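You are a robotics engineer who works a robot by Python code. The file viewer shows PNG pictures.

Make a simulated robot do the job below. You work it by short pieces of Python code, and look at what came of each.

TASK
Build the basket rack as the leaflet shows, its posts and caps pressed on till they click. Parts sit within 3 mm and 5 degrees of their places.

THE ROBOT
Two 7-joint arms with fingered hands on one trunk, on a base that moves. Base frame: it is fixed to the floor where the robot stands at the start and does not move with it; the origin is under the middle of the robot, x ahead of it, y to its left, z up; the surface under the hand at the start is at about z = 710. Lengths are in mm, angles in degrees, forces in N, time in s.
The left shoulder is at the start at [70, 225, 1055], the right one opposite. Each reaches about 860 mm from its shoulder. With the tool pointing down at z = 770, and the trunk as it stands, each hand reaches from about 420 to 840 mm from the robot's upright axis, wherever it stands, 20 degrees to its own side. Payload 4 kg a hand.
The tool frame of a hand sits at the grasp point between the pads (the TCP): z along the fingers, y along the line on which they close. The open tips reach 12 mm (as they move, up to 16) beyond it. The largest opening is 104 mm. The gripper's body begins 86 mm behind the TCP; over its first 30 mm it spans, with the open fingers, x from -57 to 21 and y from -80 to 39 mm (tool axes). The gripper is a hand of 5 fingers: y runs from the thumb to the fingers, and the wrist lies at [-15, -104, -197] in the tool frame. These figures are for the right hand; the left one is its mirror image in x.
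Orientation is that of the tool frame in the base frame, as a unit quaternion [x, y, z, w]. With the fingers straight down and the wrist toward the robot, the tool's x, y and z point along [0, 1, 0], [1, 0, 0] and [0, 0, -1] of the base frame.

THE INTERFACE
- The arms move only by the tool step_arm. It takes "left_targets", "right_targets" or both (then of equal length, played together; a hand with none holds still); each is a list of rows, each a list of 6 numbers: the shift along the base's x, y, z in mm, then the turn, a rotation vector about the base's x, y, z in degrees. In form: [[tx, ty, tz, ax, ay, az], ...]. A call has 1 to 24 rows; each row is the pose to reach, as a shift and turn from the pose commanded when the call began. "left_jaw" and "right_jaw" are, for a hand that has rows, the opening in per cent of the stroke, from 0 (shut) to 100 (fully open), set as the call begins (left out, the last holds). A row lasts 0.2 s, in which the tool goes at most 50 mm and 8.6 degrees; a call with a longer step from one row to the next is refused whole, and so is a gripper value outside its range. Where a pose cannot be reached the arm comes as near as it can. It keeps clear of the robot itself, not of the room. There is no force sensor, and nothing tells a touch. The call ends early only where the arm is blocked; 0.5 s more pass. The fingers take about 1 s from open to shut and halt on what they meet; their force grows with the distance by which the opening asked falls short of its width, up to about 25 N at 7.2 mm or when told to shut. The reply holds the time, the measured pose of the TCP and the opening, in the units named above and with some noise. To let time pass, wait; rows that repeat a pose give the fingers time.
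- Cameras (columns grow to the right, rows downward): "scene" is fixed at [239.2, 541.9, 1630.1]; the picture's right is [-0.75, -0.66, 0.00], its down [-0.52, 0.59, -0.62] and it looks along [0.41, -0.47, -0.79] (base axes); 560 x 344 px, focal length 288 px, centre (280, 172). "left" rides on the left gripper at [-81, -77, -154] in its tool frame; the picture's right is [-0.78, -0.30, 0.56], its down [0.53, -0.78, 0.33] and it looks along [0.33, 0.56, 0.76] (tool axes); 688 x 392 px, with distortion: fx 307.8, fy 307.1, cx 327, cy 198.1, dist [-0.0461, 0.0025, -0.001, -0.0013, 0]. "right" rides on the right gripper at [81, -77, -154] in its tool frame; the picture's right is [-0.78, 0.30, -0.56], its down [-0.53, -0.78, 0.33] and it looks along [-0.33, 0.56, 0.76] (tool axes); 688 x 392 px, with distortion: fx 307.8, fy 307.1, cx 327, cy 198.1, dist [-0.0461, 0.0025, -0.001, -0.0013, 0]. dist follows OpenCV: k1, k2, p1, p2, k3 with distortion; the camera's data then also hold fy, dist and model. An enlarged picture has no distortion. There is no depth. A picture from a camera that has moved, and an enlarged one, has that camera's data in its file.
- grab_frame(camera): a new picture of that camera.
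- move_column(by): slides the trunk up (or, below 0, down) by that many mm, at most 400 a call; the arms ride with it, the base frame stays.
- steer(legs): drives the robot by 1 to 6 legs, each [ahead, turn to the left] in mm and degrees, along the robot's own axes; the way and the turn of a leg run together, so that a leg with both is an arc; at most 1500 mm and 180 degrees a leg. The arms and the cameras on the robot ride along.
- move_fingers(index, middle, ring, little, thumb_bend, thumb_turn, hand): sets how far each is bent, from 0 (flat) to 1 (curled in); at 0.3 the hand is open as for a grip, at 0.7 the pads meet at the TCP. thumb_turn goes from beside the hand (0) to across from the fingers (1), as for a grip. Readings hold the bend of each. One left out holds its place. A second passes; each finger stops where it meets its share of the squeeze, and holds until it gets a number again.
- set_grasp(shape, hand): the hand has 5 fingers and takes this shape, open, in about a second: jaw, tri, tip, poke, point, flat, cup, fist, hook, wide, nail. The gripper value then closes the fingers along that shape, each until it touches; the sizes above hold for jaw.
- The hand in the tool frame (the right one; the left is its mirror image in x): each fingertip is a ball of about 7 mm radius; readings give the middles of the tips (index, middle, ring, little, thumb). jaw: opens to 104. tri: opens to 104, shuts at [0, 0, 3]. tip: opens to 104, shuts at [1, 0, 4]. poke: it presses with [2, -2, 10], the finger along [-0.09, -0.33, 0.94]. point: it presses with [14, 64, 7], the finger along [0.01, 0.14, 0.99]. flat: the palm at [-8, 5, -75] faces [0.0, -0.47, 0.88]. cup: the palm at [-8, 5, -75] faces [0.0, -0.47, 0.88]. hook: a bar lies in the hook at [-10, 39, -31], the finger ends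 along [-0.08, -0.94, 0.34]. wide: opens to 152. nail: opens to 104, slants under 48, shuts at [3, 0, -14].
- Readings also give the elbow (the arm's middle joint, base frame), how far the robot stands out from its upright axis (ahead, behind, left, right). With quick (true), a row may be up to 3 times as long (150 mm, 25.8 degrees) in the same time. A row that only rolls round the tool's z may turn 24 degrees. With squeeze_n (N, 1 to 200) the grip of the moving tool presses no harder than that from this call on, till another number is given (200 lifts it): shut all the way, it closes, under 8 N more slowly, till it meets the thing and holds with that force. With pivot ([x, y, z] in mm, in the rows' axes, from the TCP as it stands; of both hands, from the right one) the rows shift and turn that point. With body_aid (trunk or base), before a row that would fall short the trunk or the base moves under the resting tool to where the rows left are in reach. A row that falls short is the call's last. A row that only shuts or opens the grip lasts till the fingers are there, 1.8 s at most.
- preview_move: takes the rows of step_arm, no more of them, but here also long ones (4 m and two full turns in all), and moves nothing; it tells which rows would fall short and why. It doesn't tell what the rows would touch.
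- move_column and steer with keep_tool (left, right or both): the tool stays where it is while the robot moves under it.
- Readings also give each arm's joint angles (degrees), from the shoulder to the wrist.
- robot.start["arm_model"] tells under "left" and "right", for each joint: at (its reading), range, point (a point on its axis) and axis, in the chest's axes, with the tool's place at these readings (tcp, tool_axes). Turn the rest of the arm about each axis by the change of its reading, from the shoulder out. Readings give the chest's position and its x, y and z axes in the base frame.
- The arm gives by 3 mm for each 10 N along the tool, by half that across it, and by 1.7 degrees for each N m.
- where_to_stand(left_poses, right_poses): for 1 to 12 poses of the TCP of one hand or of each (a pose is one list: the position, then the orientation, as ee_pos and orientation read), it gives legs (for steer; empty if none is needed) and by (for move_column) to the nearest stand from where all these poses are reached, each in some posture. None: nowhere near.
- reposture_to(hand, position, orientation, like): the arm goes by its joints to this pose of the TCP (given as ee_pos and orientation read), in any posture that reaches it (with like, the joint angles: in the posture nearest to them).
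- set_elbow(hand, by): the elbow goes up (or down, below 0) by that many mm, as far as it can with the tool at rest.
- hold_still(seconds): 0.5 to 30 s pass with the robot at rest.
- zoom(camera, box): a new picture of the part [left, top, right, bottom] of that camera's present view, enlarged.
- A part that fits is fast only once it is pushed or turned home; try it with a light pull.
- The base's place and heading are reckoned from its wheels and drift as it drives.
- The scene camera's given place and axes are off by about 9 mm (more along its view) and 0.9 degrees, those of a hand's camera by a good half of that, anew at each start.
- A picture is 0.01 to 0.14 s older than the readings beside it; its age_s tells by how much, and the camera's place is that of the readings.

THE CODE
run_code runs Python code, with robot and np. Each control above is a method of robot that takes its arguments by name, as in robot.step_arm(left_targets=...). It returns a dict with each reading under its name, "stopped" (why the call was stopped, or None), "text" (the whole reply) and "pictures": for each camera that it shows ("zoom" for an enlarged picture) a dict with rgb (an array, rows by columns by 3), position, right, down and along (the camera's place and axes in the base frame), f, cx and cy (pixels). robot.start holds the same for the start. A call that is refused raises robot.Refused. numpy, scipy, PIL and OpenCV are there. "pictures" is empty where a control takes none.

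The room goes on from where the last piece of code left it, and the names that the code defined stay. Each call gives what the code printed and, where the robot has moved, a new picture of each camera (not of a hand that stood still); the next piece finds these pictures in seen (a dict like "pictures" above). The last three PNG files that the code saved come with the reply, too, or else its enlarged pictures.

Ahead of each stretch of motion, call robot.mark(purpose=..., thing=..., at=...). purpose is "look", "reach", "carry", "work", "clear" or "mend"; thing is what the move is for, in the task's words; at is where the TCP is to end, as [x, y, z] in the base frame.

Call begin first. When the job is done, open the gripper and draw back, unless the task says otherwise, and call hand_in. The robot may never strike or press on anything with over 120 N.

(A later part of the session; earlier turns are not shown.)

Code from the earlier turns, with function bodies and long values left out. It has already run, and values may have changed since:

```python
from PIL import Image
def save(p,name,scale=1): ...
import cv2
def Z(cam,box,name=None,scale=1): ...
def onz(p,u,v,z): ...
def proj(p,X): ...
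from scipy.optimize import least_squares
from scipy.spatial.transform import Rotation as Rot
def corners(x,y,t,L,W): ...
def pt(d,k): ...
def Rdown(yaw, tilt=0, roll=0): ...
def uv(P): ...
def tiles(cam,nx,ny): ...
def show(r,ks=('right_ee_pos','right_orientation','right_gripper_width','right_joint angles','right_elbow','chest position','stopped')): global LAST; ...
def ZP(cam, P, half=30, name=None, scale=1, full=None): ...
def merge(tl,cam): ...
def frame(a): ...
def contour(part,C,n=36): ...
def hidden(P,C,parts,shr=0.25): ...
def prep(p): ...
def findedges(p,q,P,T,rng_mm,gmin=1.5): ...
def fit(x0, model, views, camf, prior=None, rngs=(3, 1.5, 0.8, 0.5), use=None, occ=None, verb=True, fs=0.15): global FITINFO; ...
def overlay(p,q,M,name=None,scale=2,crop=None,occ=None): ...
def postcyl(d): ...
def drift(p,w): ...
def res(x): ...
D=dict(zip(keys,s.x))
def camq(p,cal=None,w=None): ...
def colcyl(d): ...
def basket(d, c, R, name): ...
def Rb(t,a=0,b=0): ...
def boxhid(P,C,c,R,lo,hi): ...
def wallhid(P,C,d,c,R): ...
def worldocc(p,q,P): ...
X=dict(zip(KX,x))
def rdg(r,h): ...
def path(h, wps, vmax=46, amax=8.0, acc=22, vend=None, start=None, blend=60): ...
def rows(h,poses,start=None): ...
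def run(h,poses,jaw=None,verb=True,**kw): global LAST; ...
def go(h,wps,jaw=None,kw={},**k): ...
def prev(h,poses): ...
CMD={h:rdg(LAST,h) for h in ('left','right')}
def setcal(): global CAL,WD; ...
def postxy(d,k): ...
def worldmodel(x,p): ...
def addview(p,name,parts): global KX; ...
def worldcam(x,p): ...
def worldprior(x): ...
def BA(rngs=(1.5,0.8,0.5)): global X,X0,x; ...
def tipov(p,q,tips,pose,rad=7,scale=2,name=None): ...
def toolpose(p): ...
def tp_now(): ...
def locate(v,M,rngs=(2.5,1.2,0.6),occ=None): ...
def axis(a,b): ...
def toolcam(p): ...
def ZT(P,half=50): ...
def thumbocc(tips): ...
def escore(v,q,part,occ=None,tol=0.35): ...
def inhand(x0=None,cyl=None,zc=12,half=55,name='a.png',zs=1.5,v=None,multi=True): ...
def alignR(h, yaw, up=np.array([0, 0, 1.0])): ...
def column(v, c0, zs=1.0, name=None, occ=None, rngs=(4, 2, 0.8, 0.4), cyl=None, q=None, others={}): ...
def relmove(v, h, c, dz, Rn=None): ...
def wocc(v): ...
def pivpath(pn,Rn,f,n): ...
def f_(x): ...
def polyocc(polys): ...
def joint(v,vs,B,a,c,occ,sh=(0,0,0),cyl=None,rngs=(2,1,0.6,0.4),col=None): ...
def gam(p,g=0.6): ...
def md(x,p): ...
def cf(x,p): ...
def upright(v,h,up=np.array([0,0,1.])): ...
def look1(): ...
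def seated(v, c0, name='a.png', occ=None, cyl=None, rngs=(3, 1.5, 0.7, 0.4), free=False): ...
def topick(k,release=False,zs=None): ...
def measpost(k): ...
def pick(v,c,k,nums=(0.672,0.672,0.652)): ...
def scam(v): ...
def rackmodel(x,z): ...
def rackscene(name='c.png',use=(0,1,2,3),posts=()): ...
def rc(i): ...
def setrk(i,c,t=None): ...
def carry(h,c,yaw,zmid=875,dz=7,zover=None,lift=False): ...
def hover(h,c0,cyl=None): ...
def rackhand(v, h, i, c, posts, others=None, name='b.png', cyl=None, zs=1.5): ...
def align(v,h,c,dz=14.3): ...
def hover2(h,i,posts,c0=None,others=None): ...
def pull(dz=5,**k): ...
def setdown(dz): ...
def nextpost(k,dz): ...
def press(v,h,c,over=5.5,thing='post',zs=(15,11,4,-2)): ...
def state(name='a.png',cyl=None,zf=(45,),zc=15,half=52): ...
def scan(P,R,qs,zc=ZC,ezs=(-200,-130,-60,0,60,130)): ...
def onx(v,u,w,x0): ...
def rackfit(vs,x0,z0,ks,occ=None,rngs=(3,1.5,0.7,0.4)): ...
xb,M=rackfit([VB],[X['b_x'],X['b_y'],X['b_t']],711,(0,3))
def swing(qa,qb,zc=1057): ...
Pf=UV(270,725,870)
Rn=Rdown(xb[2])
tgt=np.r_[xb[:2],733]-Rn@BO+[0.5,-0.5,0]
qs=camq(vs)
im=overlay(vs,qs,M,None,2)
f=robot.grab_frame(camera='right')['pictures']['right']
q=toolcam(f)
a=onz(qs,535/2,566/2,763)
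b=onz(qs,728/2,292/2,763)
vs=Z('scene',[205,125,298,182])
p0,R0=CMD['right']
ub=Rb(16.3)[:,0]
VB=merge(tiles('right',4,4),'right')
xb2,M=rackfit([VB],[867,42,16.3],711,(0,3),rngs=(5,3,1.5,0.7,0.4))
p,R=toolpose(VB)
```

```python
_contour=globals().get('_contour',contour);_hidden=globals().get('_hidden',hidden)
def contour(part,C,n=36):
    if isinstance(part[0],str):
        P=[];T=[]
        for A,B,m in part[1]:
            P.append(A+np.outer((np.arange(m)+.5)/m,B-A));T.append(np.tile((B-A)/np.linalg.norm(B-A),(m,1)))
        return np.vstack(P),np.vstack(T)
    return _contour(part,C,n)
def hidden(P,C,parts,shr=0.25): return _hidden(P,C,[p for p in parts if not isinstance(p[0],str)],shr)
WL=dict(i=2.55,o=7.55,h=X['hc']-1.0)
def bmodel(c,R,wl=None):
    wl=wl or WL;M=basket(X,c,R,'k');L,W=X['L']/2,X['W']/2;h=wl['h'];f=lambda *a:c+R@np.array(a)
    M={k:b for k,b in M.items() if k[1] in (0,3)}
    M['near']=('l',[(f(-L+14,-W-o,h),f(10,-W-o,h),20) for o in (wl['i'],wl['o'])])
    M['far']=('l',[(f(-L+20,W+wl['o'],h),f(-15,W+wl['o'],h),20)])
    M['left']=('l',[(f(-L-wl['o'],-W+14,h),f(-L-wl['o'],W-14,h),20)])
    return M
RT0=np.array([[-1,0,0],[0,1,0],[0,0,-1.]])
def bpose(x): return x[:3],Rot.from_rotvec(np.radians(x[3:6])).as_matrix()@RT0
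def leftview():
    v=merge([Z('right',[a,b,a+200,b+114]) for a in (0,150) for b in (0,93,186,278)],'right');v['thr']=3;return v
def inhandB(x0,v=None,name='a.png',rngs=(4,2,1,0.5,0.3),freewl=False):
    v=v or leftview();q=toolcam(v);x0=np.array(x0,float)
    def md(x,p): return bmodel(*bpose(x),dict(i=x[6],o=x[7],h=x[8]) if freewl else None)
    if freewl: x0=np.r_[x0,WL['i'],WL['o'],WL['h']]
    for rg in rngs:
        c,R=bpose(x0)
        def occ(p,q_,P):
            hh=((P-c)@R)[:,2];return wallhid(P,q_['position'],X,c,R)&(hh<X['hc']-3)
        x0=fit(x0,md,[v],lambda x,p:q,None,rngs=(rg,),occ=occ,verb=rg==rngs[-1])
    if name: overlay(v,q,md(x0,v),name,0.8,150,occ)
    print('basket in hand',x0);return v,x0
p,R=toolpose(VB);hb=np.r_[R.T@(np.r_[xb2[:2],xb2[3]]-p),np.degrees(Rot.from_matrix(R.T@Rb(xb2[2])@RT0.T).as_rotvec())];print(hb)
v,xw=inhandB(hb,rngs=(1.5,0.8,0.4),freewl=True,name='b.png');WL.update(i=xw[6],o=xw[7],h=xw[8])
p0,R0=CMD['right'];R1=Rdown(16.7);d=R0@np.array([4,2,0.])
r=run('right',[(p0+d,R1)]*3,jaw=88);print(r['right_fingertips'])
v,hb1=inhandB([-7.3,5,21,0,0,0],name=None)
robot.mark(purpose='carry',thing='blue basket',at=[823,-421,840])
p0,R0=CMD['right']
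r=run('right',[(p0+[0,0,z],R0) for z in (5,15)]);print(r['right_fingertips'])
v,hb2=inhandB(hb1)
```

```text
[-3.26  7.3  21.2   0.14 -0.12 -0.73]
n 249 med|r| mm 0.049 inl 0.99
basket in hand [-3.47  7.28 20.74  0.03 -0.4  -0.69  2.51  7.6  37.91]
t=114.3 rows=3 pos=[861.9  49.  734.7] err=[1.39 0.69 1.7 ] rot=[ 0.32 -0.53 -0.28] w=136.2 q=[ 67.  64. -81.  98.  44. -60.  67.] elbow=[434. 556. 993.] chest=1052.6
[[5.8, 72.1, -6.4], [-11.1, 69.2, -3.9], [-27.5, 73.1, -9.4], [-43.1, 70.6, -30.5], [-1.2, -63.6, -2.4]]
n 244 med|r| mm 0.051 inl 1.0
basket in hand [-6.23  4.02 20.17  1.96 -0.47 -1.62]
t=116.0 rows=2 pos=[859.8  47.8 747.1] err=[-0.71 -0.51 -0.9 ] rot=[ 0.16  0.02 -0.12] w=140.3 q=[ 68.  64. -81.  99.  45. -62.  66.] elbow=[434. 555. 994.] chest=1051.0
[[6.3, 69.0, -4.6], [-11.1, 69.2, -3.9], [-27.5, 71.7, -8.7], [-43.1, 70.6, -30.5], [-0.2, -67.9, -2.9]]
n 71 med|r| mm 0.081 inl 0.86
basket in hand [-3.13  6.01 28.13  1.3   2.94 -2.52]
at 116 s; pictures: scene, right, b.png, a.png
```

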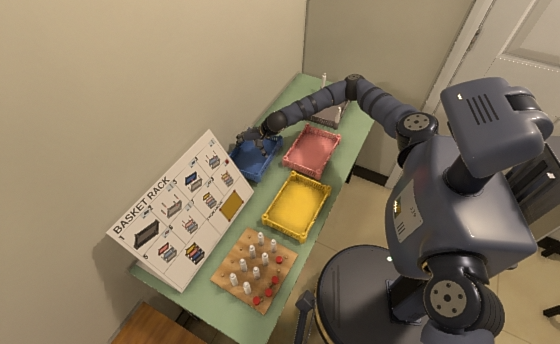

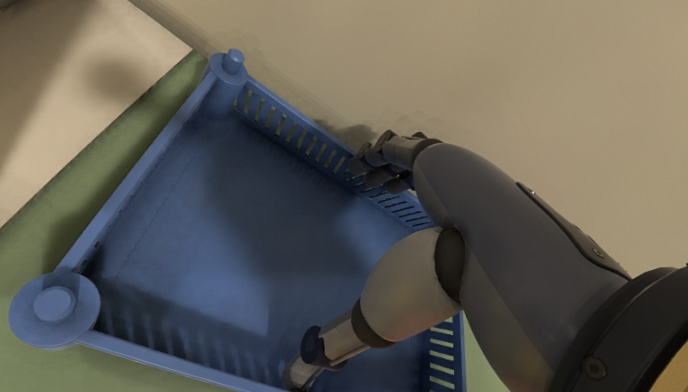

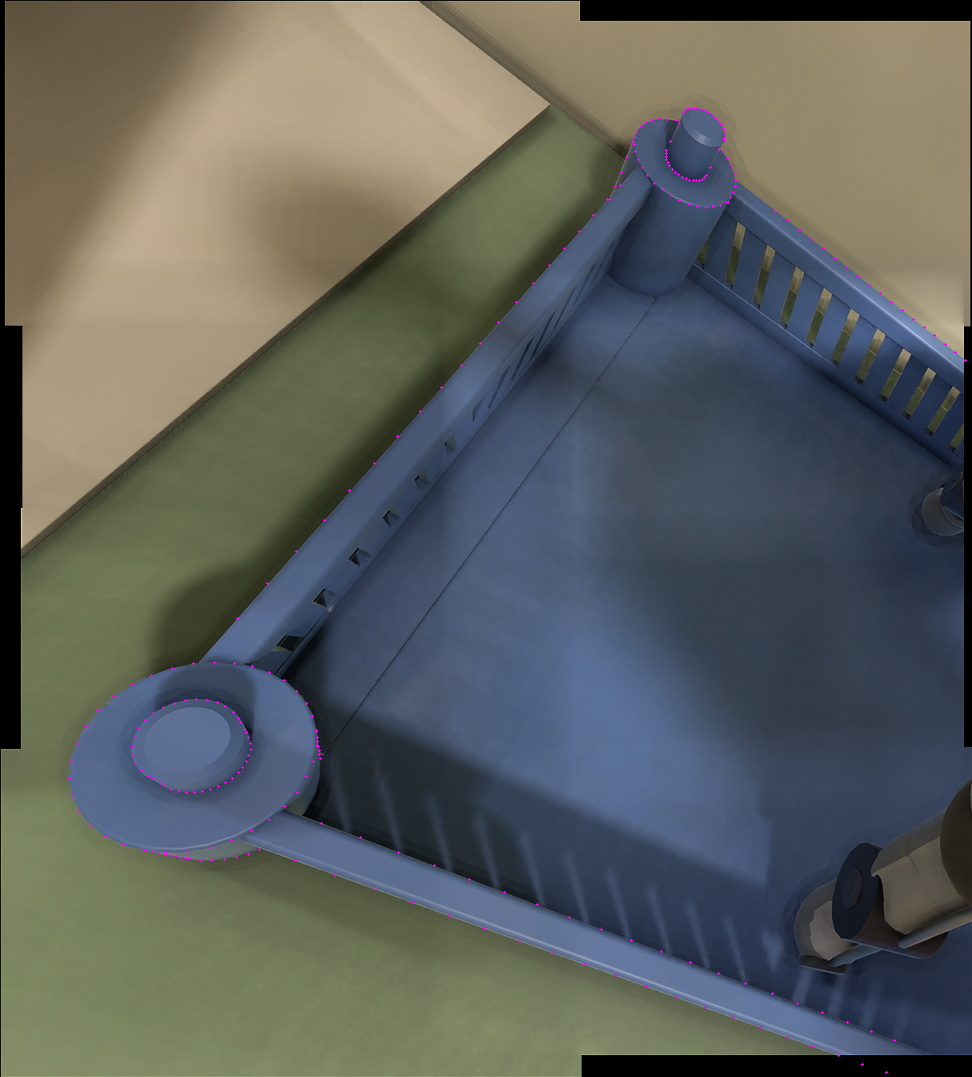

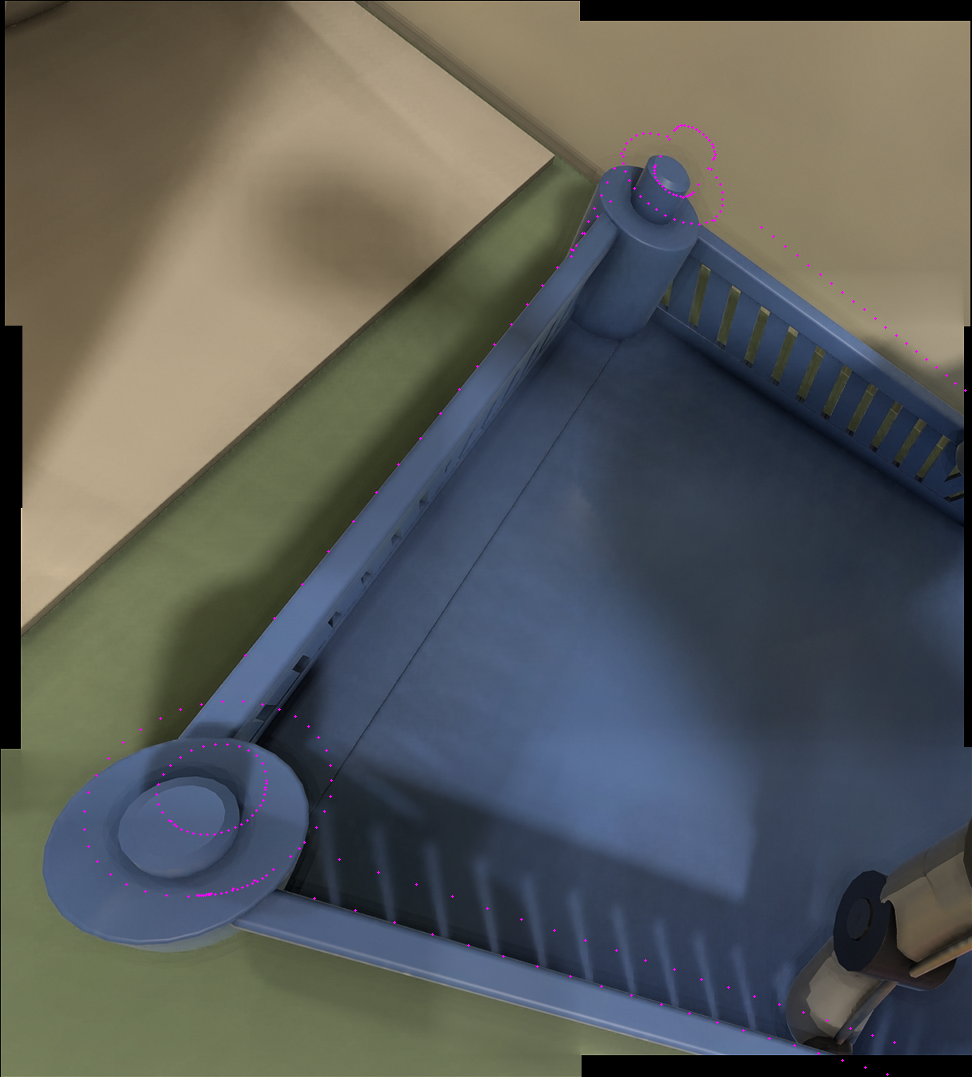

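```python
def initB(v,pts,x0):
    q=toolcam(v)
    def f(x):
        c,R=bpose(x);M=basket(X,c,R,'k');r=[]
        for (i,z),a in pts.items(): r+=list(proj(q,M[('k',i)][0]+R[:,2]*z)[0]-np.array(a))
        return np.r_[r,(x-x0)*0.3]
    return least_squares(f,np.array(x0,float)).x
zt_=X['hc']+X['hg']
xi=initB(v,{(0,zt_):(172/.8,820/.8),(3,zt_):(667/.8,172/.8),(0,X['hc']):(178/.8,839/.8),(3,X['hc']):(650/.8,208/.8)},hb1);print(xi)
v,hb2=inhandB(xi,v=v)
p,R=toolpose(v);c,Rk=bpose(hb2);print([ (p+R@b[0]).round(1) for b in basket(X,c,Rk,'k').values()])
save(ZP('scene',p,35),'c.png',2)
```

```text
[-5.14 -2.5  22.57  6.48  0.07 -3.19]
n 241 med|r| mm 0.067 inl 0.99
basket in hand [-4.66 -0.88 25.73  4.91  0.68 -3.06]
[array([755.6, 121.5, 729.9]), array([828.6, -83.2, 726.7]), array([966.4, -33.9, 714.3]), array([893.4, 170.8, 717.5])]
at 116 s; pictures: a.png, c.png
```

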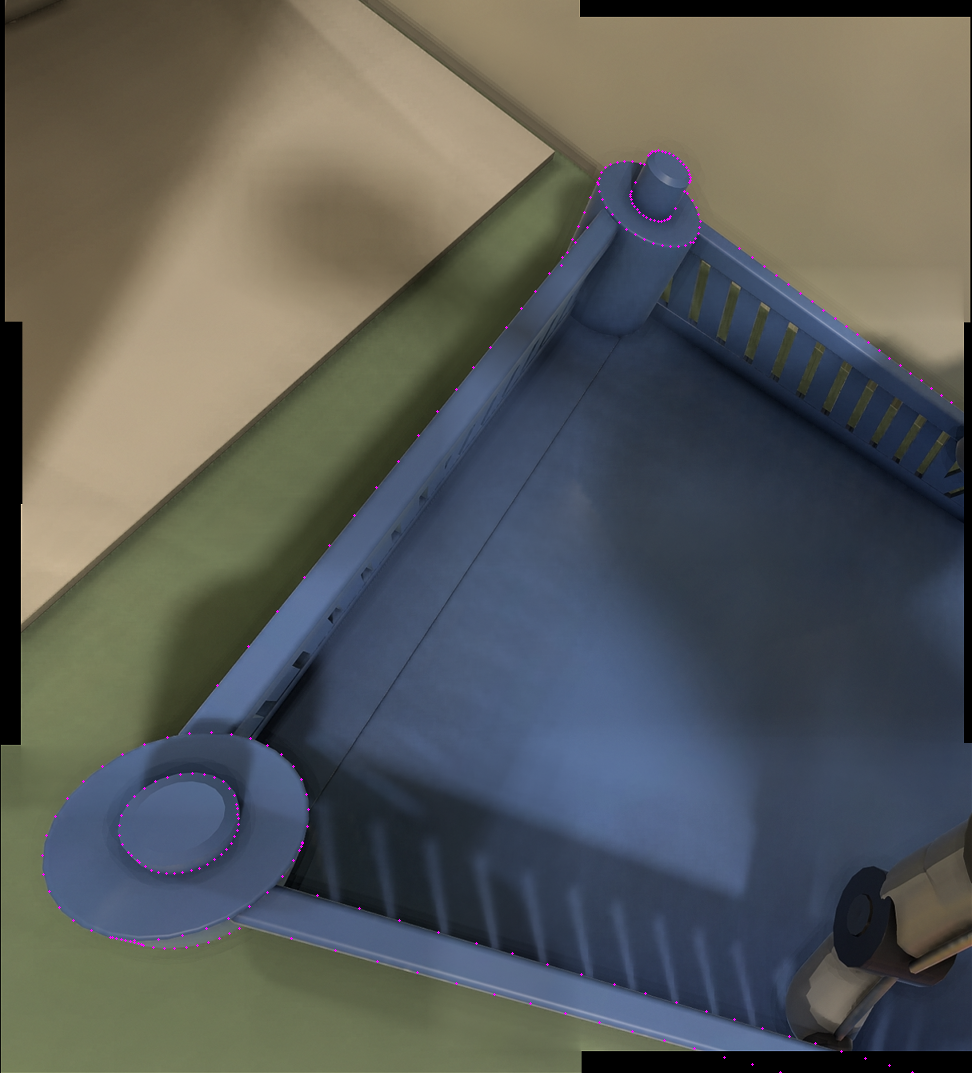

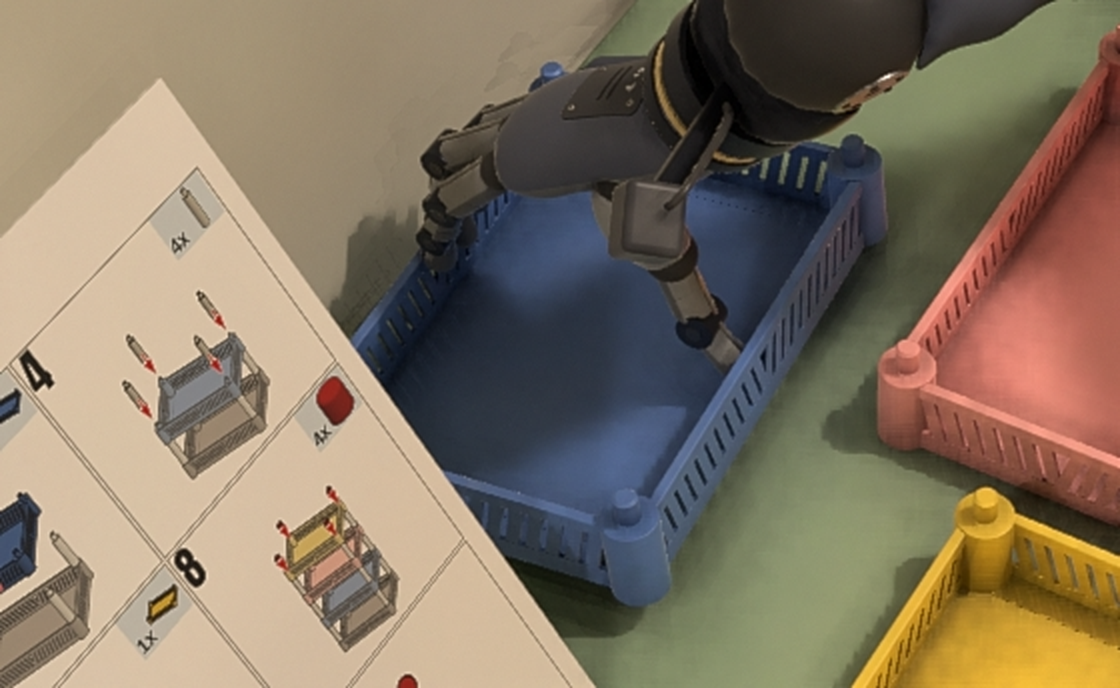

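```python
robot.mark(purpose='mend',thing='blue basket',at=[860,48,730])
p0,R0=CMD['right']
r=run('right',[(p0+[0,0,-14],R0)])
r=robot.move_fingers(index=0.17,middle=0.17,ring=0.16,little=0.25,thumb_bend=0.42,hand='right');show(r,('time_s','right_fingertips','right_bend','right_gripper_width','right_ee_pos'))
v,hb=inhandB([-5,11,21,0,0,-3],rngs=(8,5,3,1.5,0.7,0.3))
p,R=toolpose(v);c,Rk=bpose(hb);print(p+R@c,np.degrees(Rot.from_matrix(R@Rk@Rb(0).T).as_rotvec()))
```

```text
t=116.7 rows=1 pos=[860.9  50.4 741.1] err=[0.39 2.09 7.1 ] rot=[ 0.81 -1.6  -0.35] w=118.6 q=[ 67.  64. -81.  99.  43. -61.  68.] elbow=[433. 555. 992.] chest=1051.6
{'time_s': 118.0, 'right_fingertips': [[8.1, 77.3, -6.5], [-11.1, 80.8, -3.5], [-29.3, 78.8, -9.9], [-45.2, 61.0, -21.9], [30.3, -55.2, -1.7]], 'right_bend': [0.18, 0.18, 0.16, 0.25, 0.33, 0.87], 'right_gripper_width': 118.5, 'right_ee_pos': [860.6, 48.7, 734.3]}
n 217 med|r| mm 0.087 inl 0.93
basket in hand [ 1.59 14.32 23.39 -0.48 -0.07 -2.1 ]
[873.8   54.57 712.11] [ 0.22 -0.52 18.59]
at 118 s; pictures: scene, right, a.png
```

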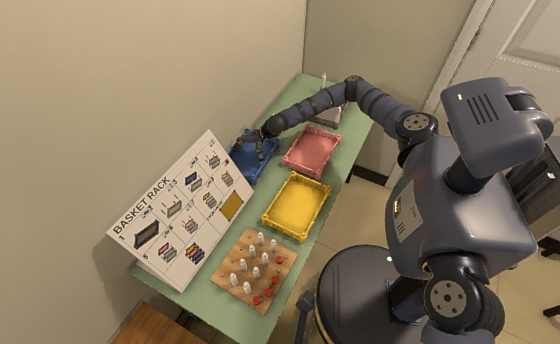

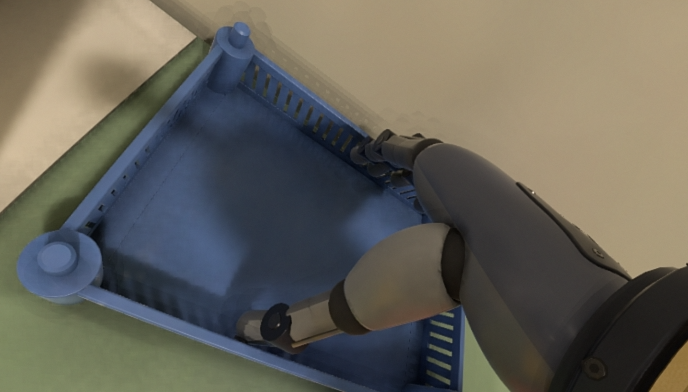

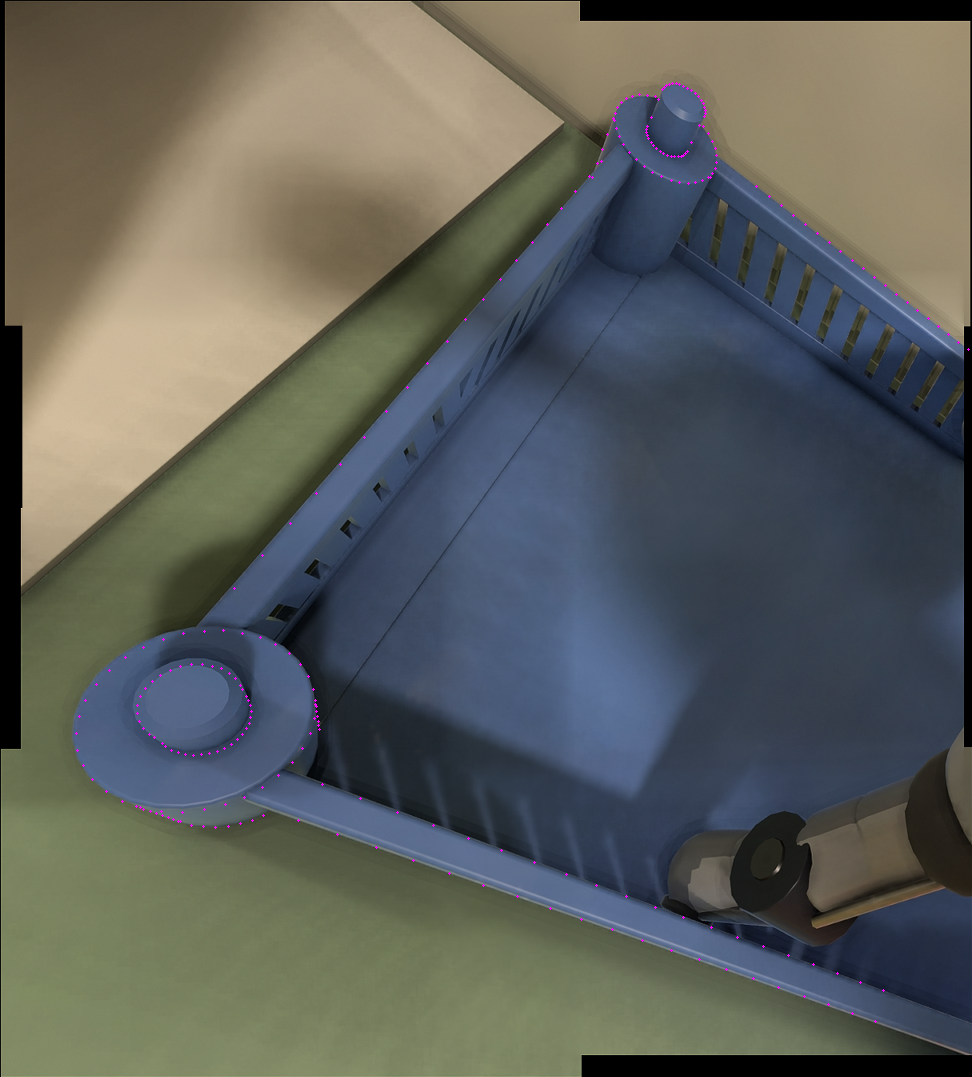

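```python
r=robot.move_fingers(index=0.18,middle=0.18,ring=0.17,thumb_bend=0.42,thumb_turn=1.0,hand='right');show(r,('time_s','right_fingertips','right_bend','right_gripper_width','right_ee_pos'))
v,hb=inhandB(hb,rngs=(8,5,3,1.5,0.7,0.3))
p,R=toolpose(v);c,Rk=bpose(hb);print(p+R@c,np.degrees(Rot.from_matrix(R@Rk@Rb(0).T).as_rotvec()))
```

```text
{'time_s': 118.9, 'right_fingertips': [[8.0, 73.3, -4.2], [-11.3, 79.8, -1.5], [-29.3, 76.9, -7.5], [-45.2, 61.0, -21.9], [-2.1, -54.4, 1.7]], 'right_bend': [0.19, 0.18, 0.17, 0.25, 0.09, 1.0], 'right_gripper_width': 113.5, 'right_ee_pos': [860.6, 48.6, 734.3]}
n 254 med|r| mm 0.069 inl 0.98
basket in hand [ 1.58 13.97 22.49  0.03 -0.4  -1.93]
[873.49  54.37 713.02] [-0.18 -0.06 18.42]
at 119 s; pictures: scene, right, a.png
```

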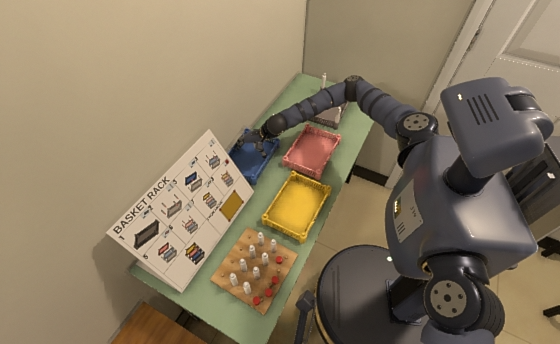

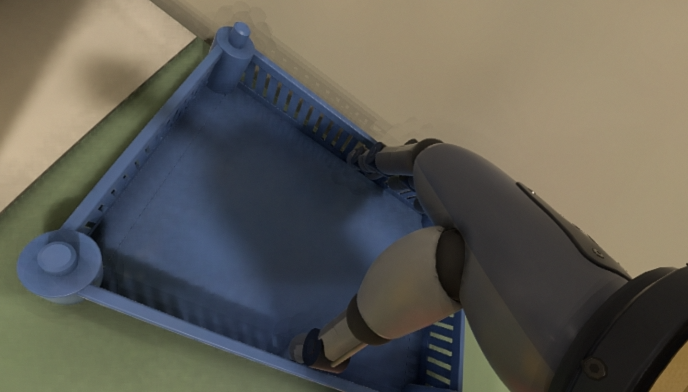

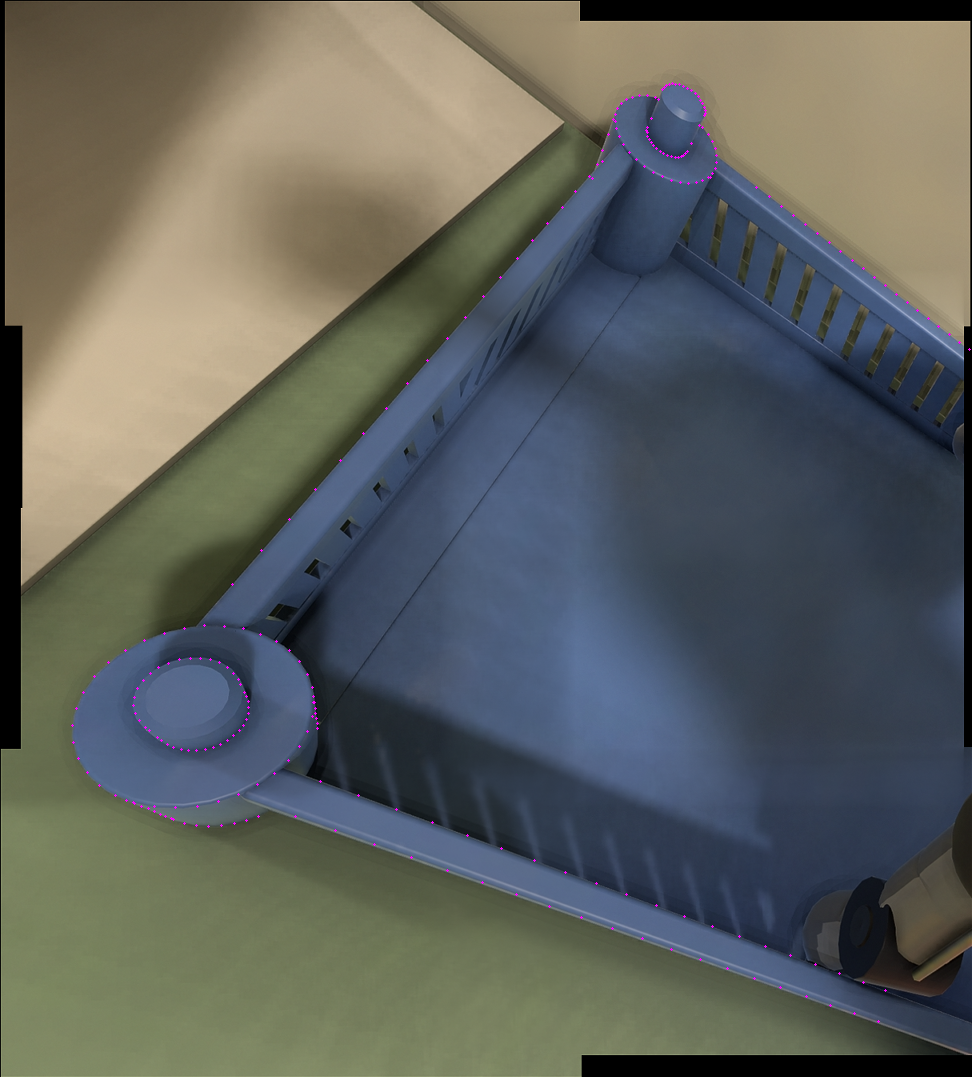

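```python
cw=p+R@c;yaw=18.4;Rn=Rdown(yaw);pc,Rc=CMD['right']
pn=pc+(cw-Rn@np.array([-7,8.0,20.0])-p);Rn=Rn@R.T@Rc
r=run('right',[(pc+[0,0,1],Rc),(0.5*(pn+pc),Rn),(pn,Rn)],jaw=70);show(r,('right_fingertips','right_bend','right_gripper_width'))
r=robot.move_fingers(index=0.14,middle=0.16,ring=0.155,hand='right');show(r,('time_s','right_fingertips','right_bend','right_gripper_width','right_ee_pos','right_orientation'))
v,hb=inhandB([-7,9,20,0,0,0],rngs=(8,5,3,1.5,0.7,0.3))
save(ZT([0,75,-10],45),'b.png',1.5)
```

```text
t=120.4 rows=3 pos=[864.6  59.1 732.9] err=[0.94 1.1  1.37] rot=[ 0.38  0.03 -0.05] w=104.5 q=[ 67.  62. -81.  96.  45. -60.  64.] elbow=[424. 559. 987.] chest=1051.5
{'right_fingertips': [[5.8, 55.6, 3.4], [-10.6, 61.0, 2.9], [-27.5, 60.9, -1.6], [-43.4, 57.0, -19.3], [-0.3, -61.0, 0.8]], 'right_bend': [0.32, 0.29, 0.29, 0.3, 0.33, 0.97], 'right_gripper_width': 104.5}
{'time_s': 121.7, 'right_fingertips': [[7.6, 66.1, -1.5], [-11.1, 83.5, -3.5], [-30.6, 79.9, -9.4], [-43.4, 57.0, -19.3], [0.2, -55.5, 2.8]], 'right_bend': [0.24, 0.16, 0.15, 0.3, 0.32, 0.98], 'right_gripper_width': 107.2, 'right_ee_pos': [864.6, 59.0, 732.5], 'right_orientation': [0.584, 0.812, 0.001, -0.001]}
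n 249 med|r| mm 0.062 inl 0.99
basket in hand [-6.5  15.04 19.21 -0.08 -0.37 -0.66]
at 122 s; pictures: scene, right, a.png, b.png
```

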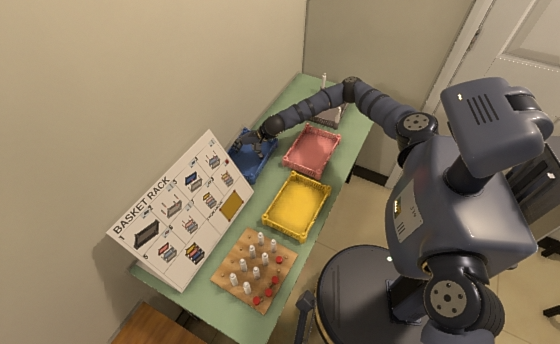

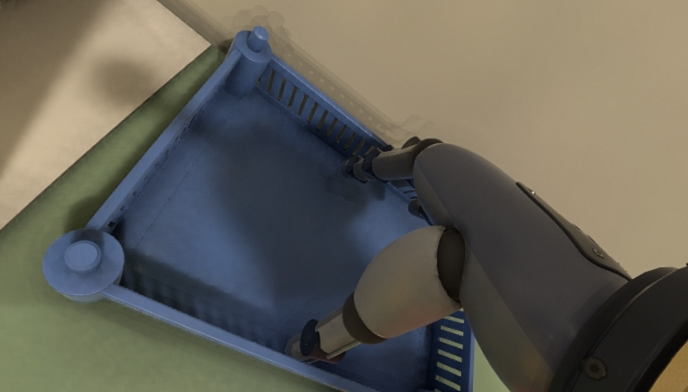

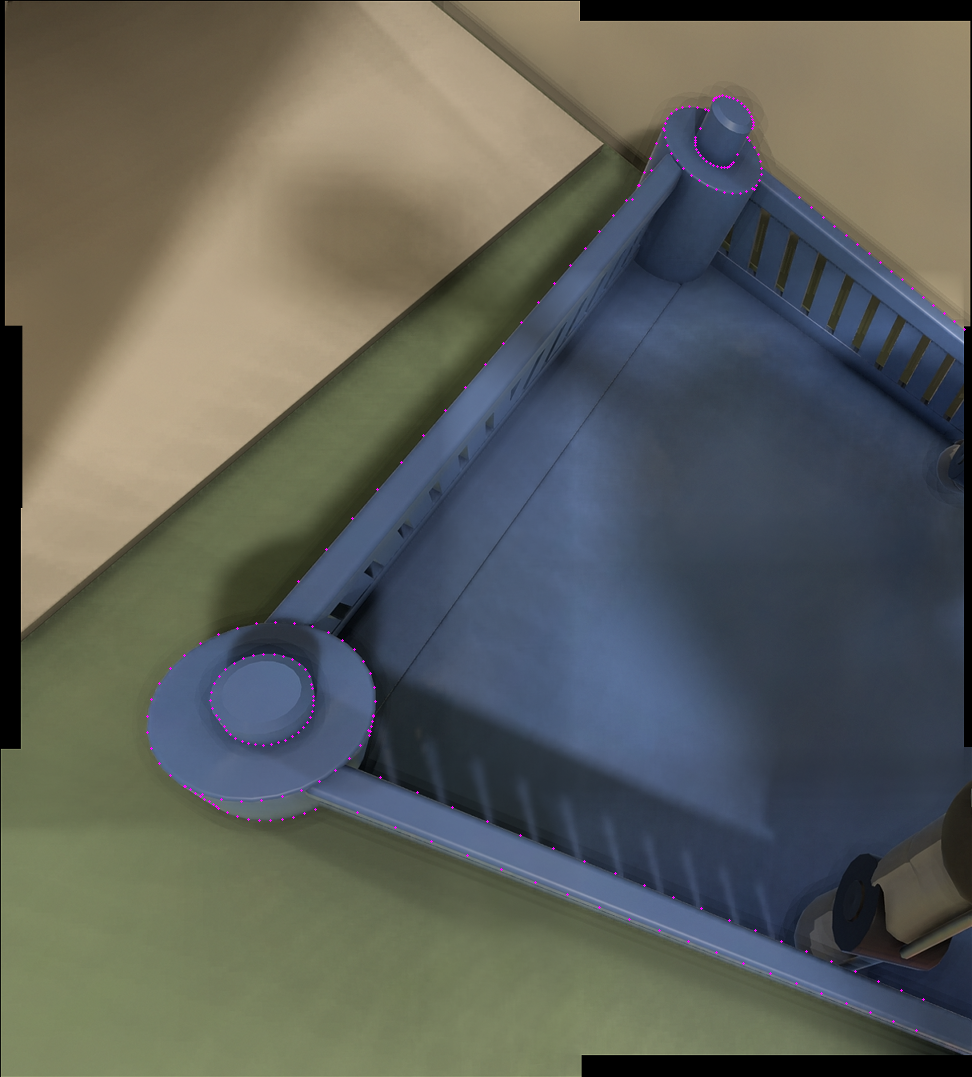

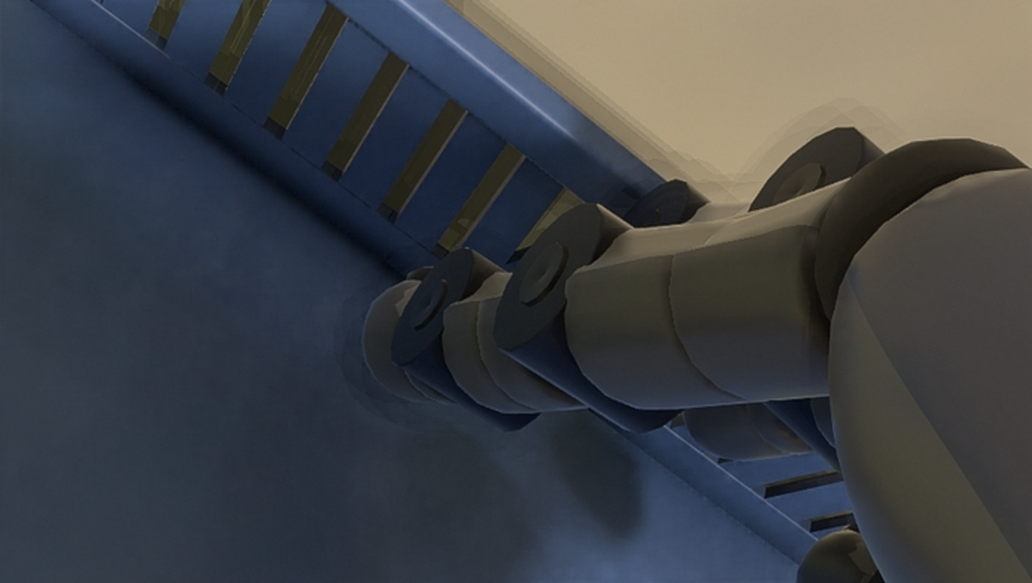

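```python
import inspect
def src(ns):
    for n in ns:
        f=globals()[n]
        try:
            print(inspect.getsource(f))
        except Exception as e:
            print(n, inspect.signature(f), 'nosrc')
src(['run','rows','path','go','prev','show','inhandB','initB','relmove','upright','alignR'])
```

```text
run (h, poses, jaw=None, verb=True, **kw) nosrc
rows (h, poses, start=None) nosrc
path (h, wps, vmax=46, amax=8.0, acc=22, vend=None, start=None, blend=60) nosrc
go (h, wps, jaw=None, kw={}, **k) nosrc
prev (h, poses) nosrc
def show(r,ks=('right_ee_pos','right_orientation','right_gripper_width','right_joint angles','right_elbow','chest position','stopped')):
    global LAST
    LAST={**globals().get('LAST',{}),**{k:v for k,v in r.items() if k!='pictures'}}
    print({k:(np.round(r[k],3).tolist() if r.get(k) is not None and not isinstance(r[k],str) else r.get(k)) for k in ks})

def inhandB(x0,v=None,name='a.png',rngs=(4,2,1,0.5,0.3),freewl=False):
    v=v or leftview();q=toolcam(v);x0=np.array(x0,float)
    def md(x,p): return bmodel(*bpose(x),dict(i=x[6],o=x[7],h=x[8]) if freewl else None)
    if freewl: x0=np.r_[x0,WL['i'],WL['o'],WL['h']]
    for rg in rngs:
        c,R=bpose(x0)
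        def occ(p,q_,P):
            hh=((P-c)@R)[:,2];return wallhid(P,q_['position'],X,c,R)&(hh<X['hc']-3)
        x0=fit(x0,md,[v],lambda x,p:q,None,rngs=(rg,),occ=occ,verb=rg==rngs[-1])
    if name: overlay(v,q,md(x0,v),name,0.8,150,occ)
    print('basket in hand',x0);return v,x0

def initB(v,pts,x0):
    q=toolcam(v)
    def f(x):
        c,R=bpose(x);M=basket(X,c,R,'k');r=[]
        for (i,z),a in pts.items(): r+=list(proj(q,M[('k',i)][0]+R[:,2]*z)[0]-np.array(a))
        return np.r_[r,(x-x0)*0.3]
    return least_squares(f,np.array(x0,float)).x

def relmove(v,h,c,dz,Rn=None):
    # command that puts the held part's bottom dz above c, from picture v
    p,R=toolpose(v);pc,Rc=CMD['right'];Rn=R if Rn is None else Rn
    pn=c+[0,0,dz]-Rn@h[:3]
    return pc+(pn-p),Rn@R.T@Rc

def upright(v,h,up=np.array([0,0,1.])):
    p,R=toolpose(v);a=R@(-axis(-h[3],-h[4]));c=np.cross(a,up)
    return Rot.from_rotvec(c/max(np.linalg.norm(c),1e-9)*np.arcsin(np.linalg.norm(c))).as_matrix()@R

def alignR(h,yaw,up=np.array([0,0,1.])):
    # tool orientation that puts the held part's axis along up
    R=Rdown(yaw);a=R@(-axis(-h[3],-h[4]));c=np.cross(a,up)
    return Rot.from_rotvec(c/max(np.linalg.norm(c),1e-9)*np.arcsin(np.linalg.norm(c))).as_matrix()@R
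at 122 s; pictures: none, as the robot has not moved
```

```python
r=robot.grab_frame(camera='right');save(r['pictures']['right'],'a.png',1.6);print(r['text'][:1500])
r=robot.grab_frame(camera='scene');save(r['pictures']['scene'],'b.png',2)
p=ZP('scene',[878,56,740],40,'c.png',1.5)
```

```text
taken
at 122 s; pictures: a.png, b.png, c.png
```

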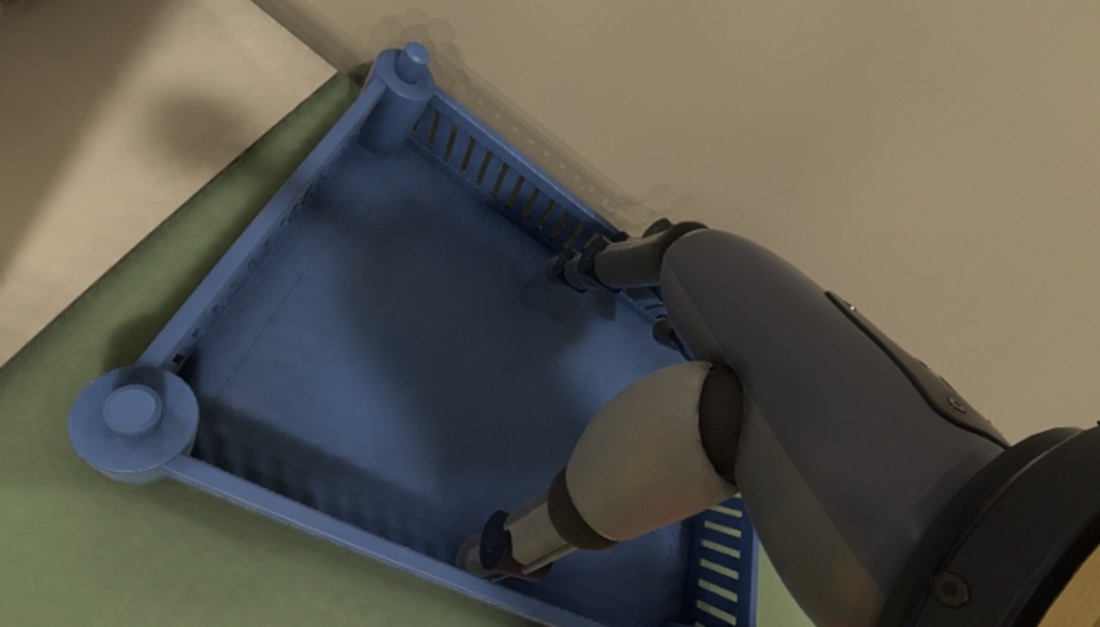

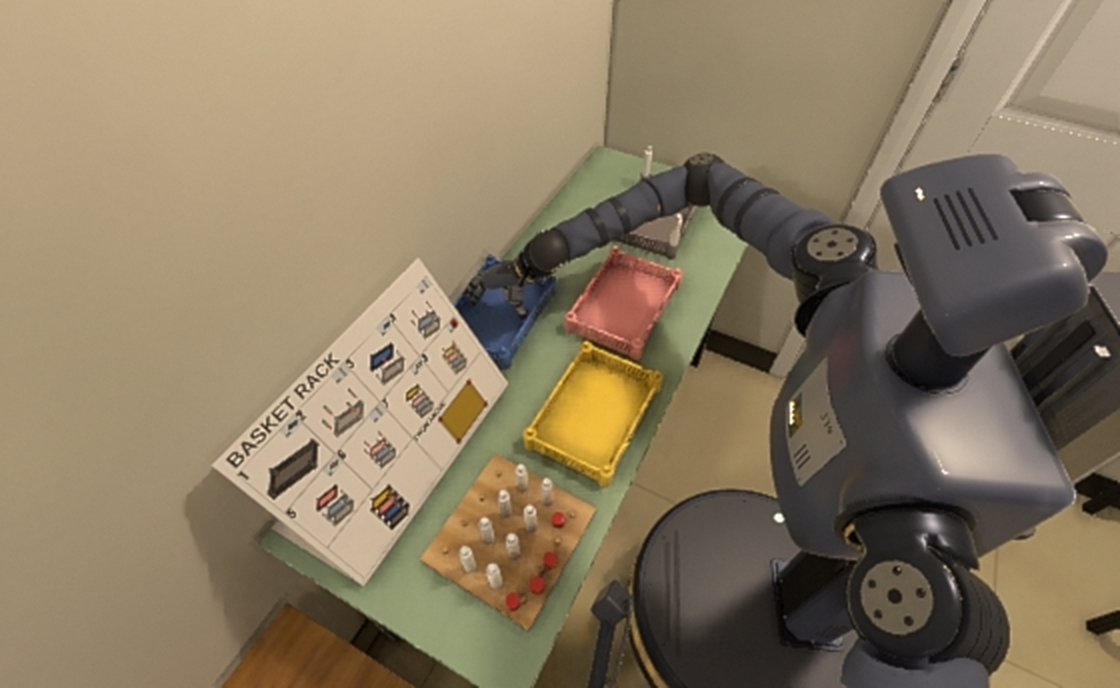

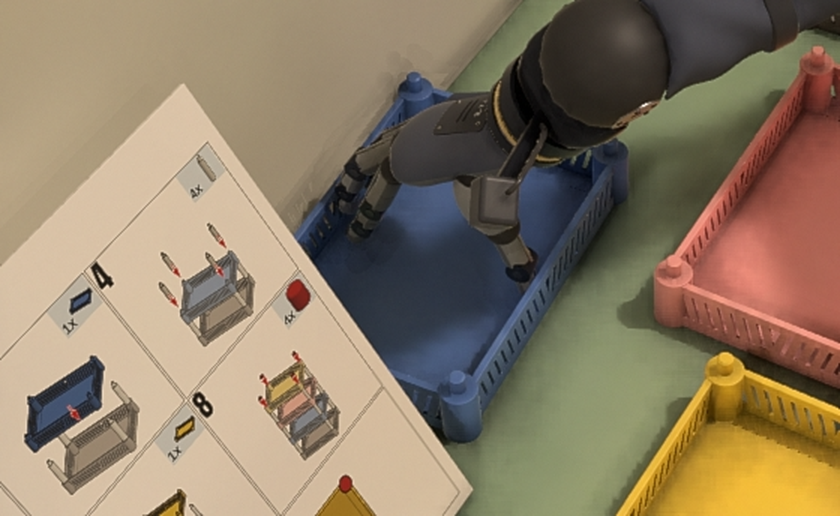

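```python
r=robot.hold_still(seconds=0.5);show(r,('right_ee_pos','right_bend','right_fingertips'))
v,hb=inhandB(hb)
```

```text
{'right_ee_pos': [864.7, 59.2, 732.7], 'right_bend': [0.22, 0.16, 0.15, 0.3, 0.33, 0.98], 'right_fingertips': [[8.7, 70.3, -2.3], [-11.6, 82.4, -1.8], [-30.6, 79.9, -9.4], [-43.4, 57.0, -19.3], [0.2, -55.5, 2.8]]}
n 248 med|r| mm 0.063 inl 0.99
basket in hand [-6.68 14.84 19.51  0.2  -0.39 -0.58]
at 122 s; pictures: scene, right, a.png
```

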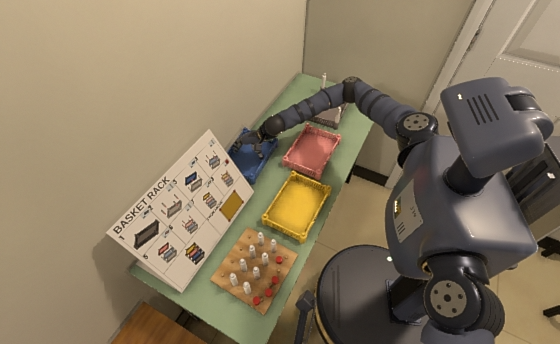

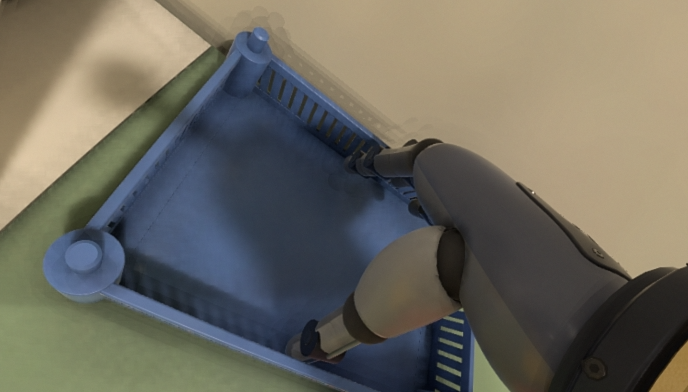

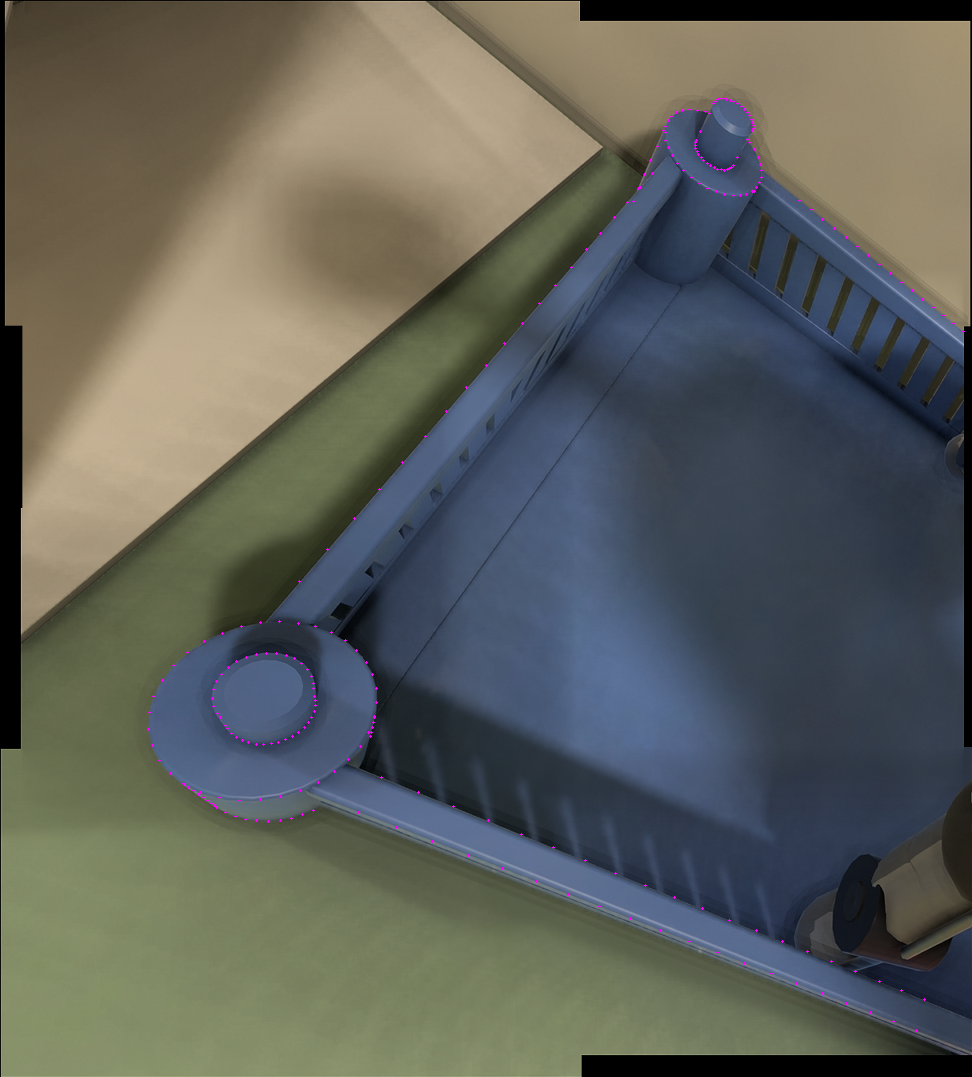

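```python
r=robot.hold_still(seconds=1.5);show(r,('right_ee_pos','right_bend','right_fingertips'))
v,hb=inhandB(hb,name=None)
p=ZP('scene',[895,56,740],25,'c.png',1.5)
```

```text
{'right_ee_pos': [864.7, 59.1, 732.8], 'right_bend': [0.22, 0.15, 0.15, 0.3, 0.33, 0.98], 'right_fingertips': [[8.7, 70.3, -2.3], [-11.6, 82.4, -1.8], [-30.6, 79.9, -9.4], [-43.4, 57.0, -19.3], [0.2, -55.5, 2.8]]}
n 249 med|r| mm 0.069 inl 0.99
basket in hand [-6.58 14.93 19.43  0.07 -0.16 -0.57]
at 124 s; pictures: scene, c.png
```

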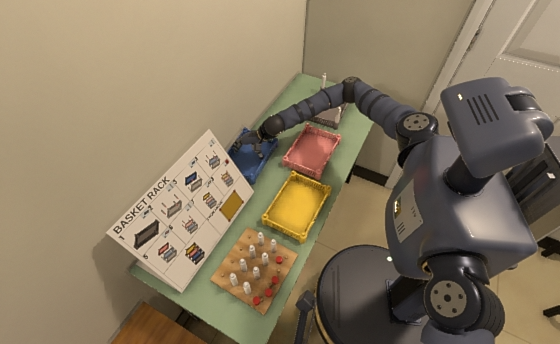

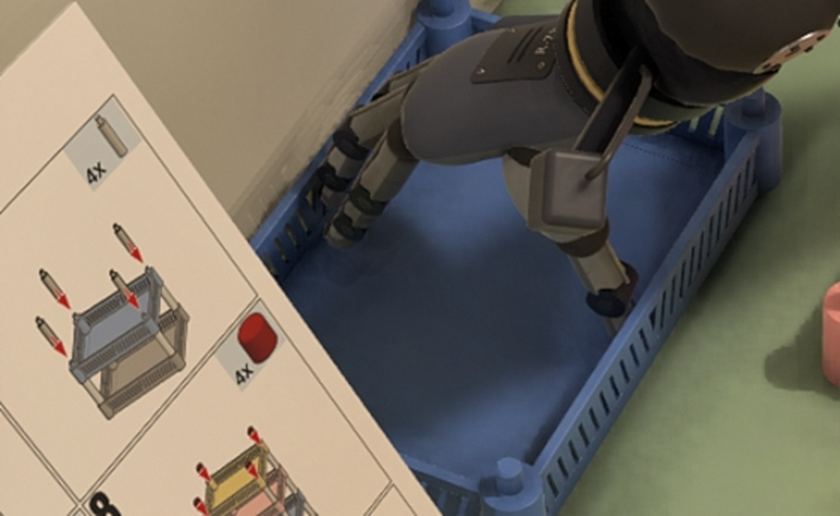

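```python
p0,R0=CMD['right']
robot.mark(purpose='carry',thing='blue basket',at=(p0+[0,0,16]).round().tolist())
r=run('right',[(p0+[0,0,z],R0) for z in (4,10,16)]);show(r,('right_ee_pos','right_bend','right_fingertips'))
v,hb2=inhandB(hb,rngs=(8,6,4,2,1,0.5,0.3))
p=ZP('scene',[878,56,740],35,'c.png',1.5)
```

```text
t=124.6 rows=3 pos=[863.6  57.6 748. ] err=[-0.06 -0.4   0.47] rot=[ 0.1   0.23 -0.21] w=111.1 q=[ 70.  63. -82.  97.  47. -61.  63.] elbow=[427. 560. 996.] chest=1052.5
{'right_ee_pos': [863.6, 57.6, 748.0], 'right_bend': [0.22, 0.16, 0.15, 0.3, 0.33, 0.98], 'right_fingertips': [[8.7, 70.3, -2.3], [-10.8, 82.9, -1.4], [-30.6, 79.9, -9.4], [-43.4, 57.0, -19.3], [0.1, -55.4, 3.5]]}
n 248 med|r| mm 0.067 inl 1.0
basket in hand [-6.97 14.37 19.57  0.43 -1.13 -0.54]
at 125 s; pictures: scene, right, a.png, c.png
```

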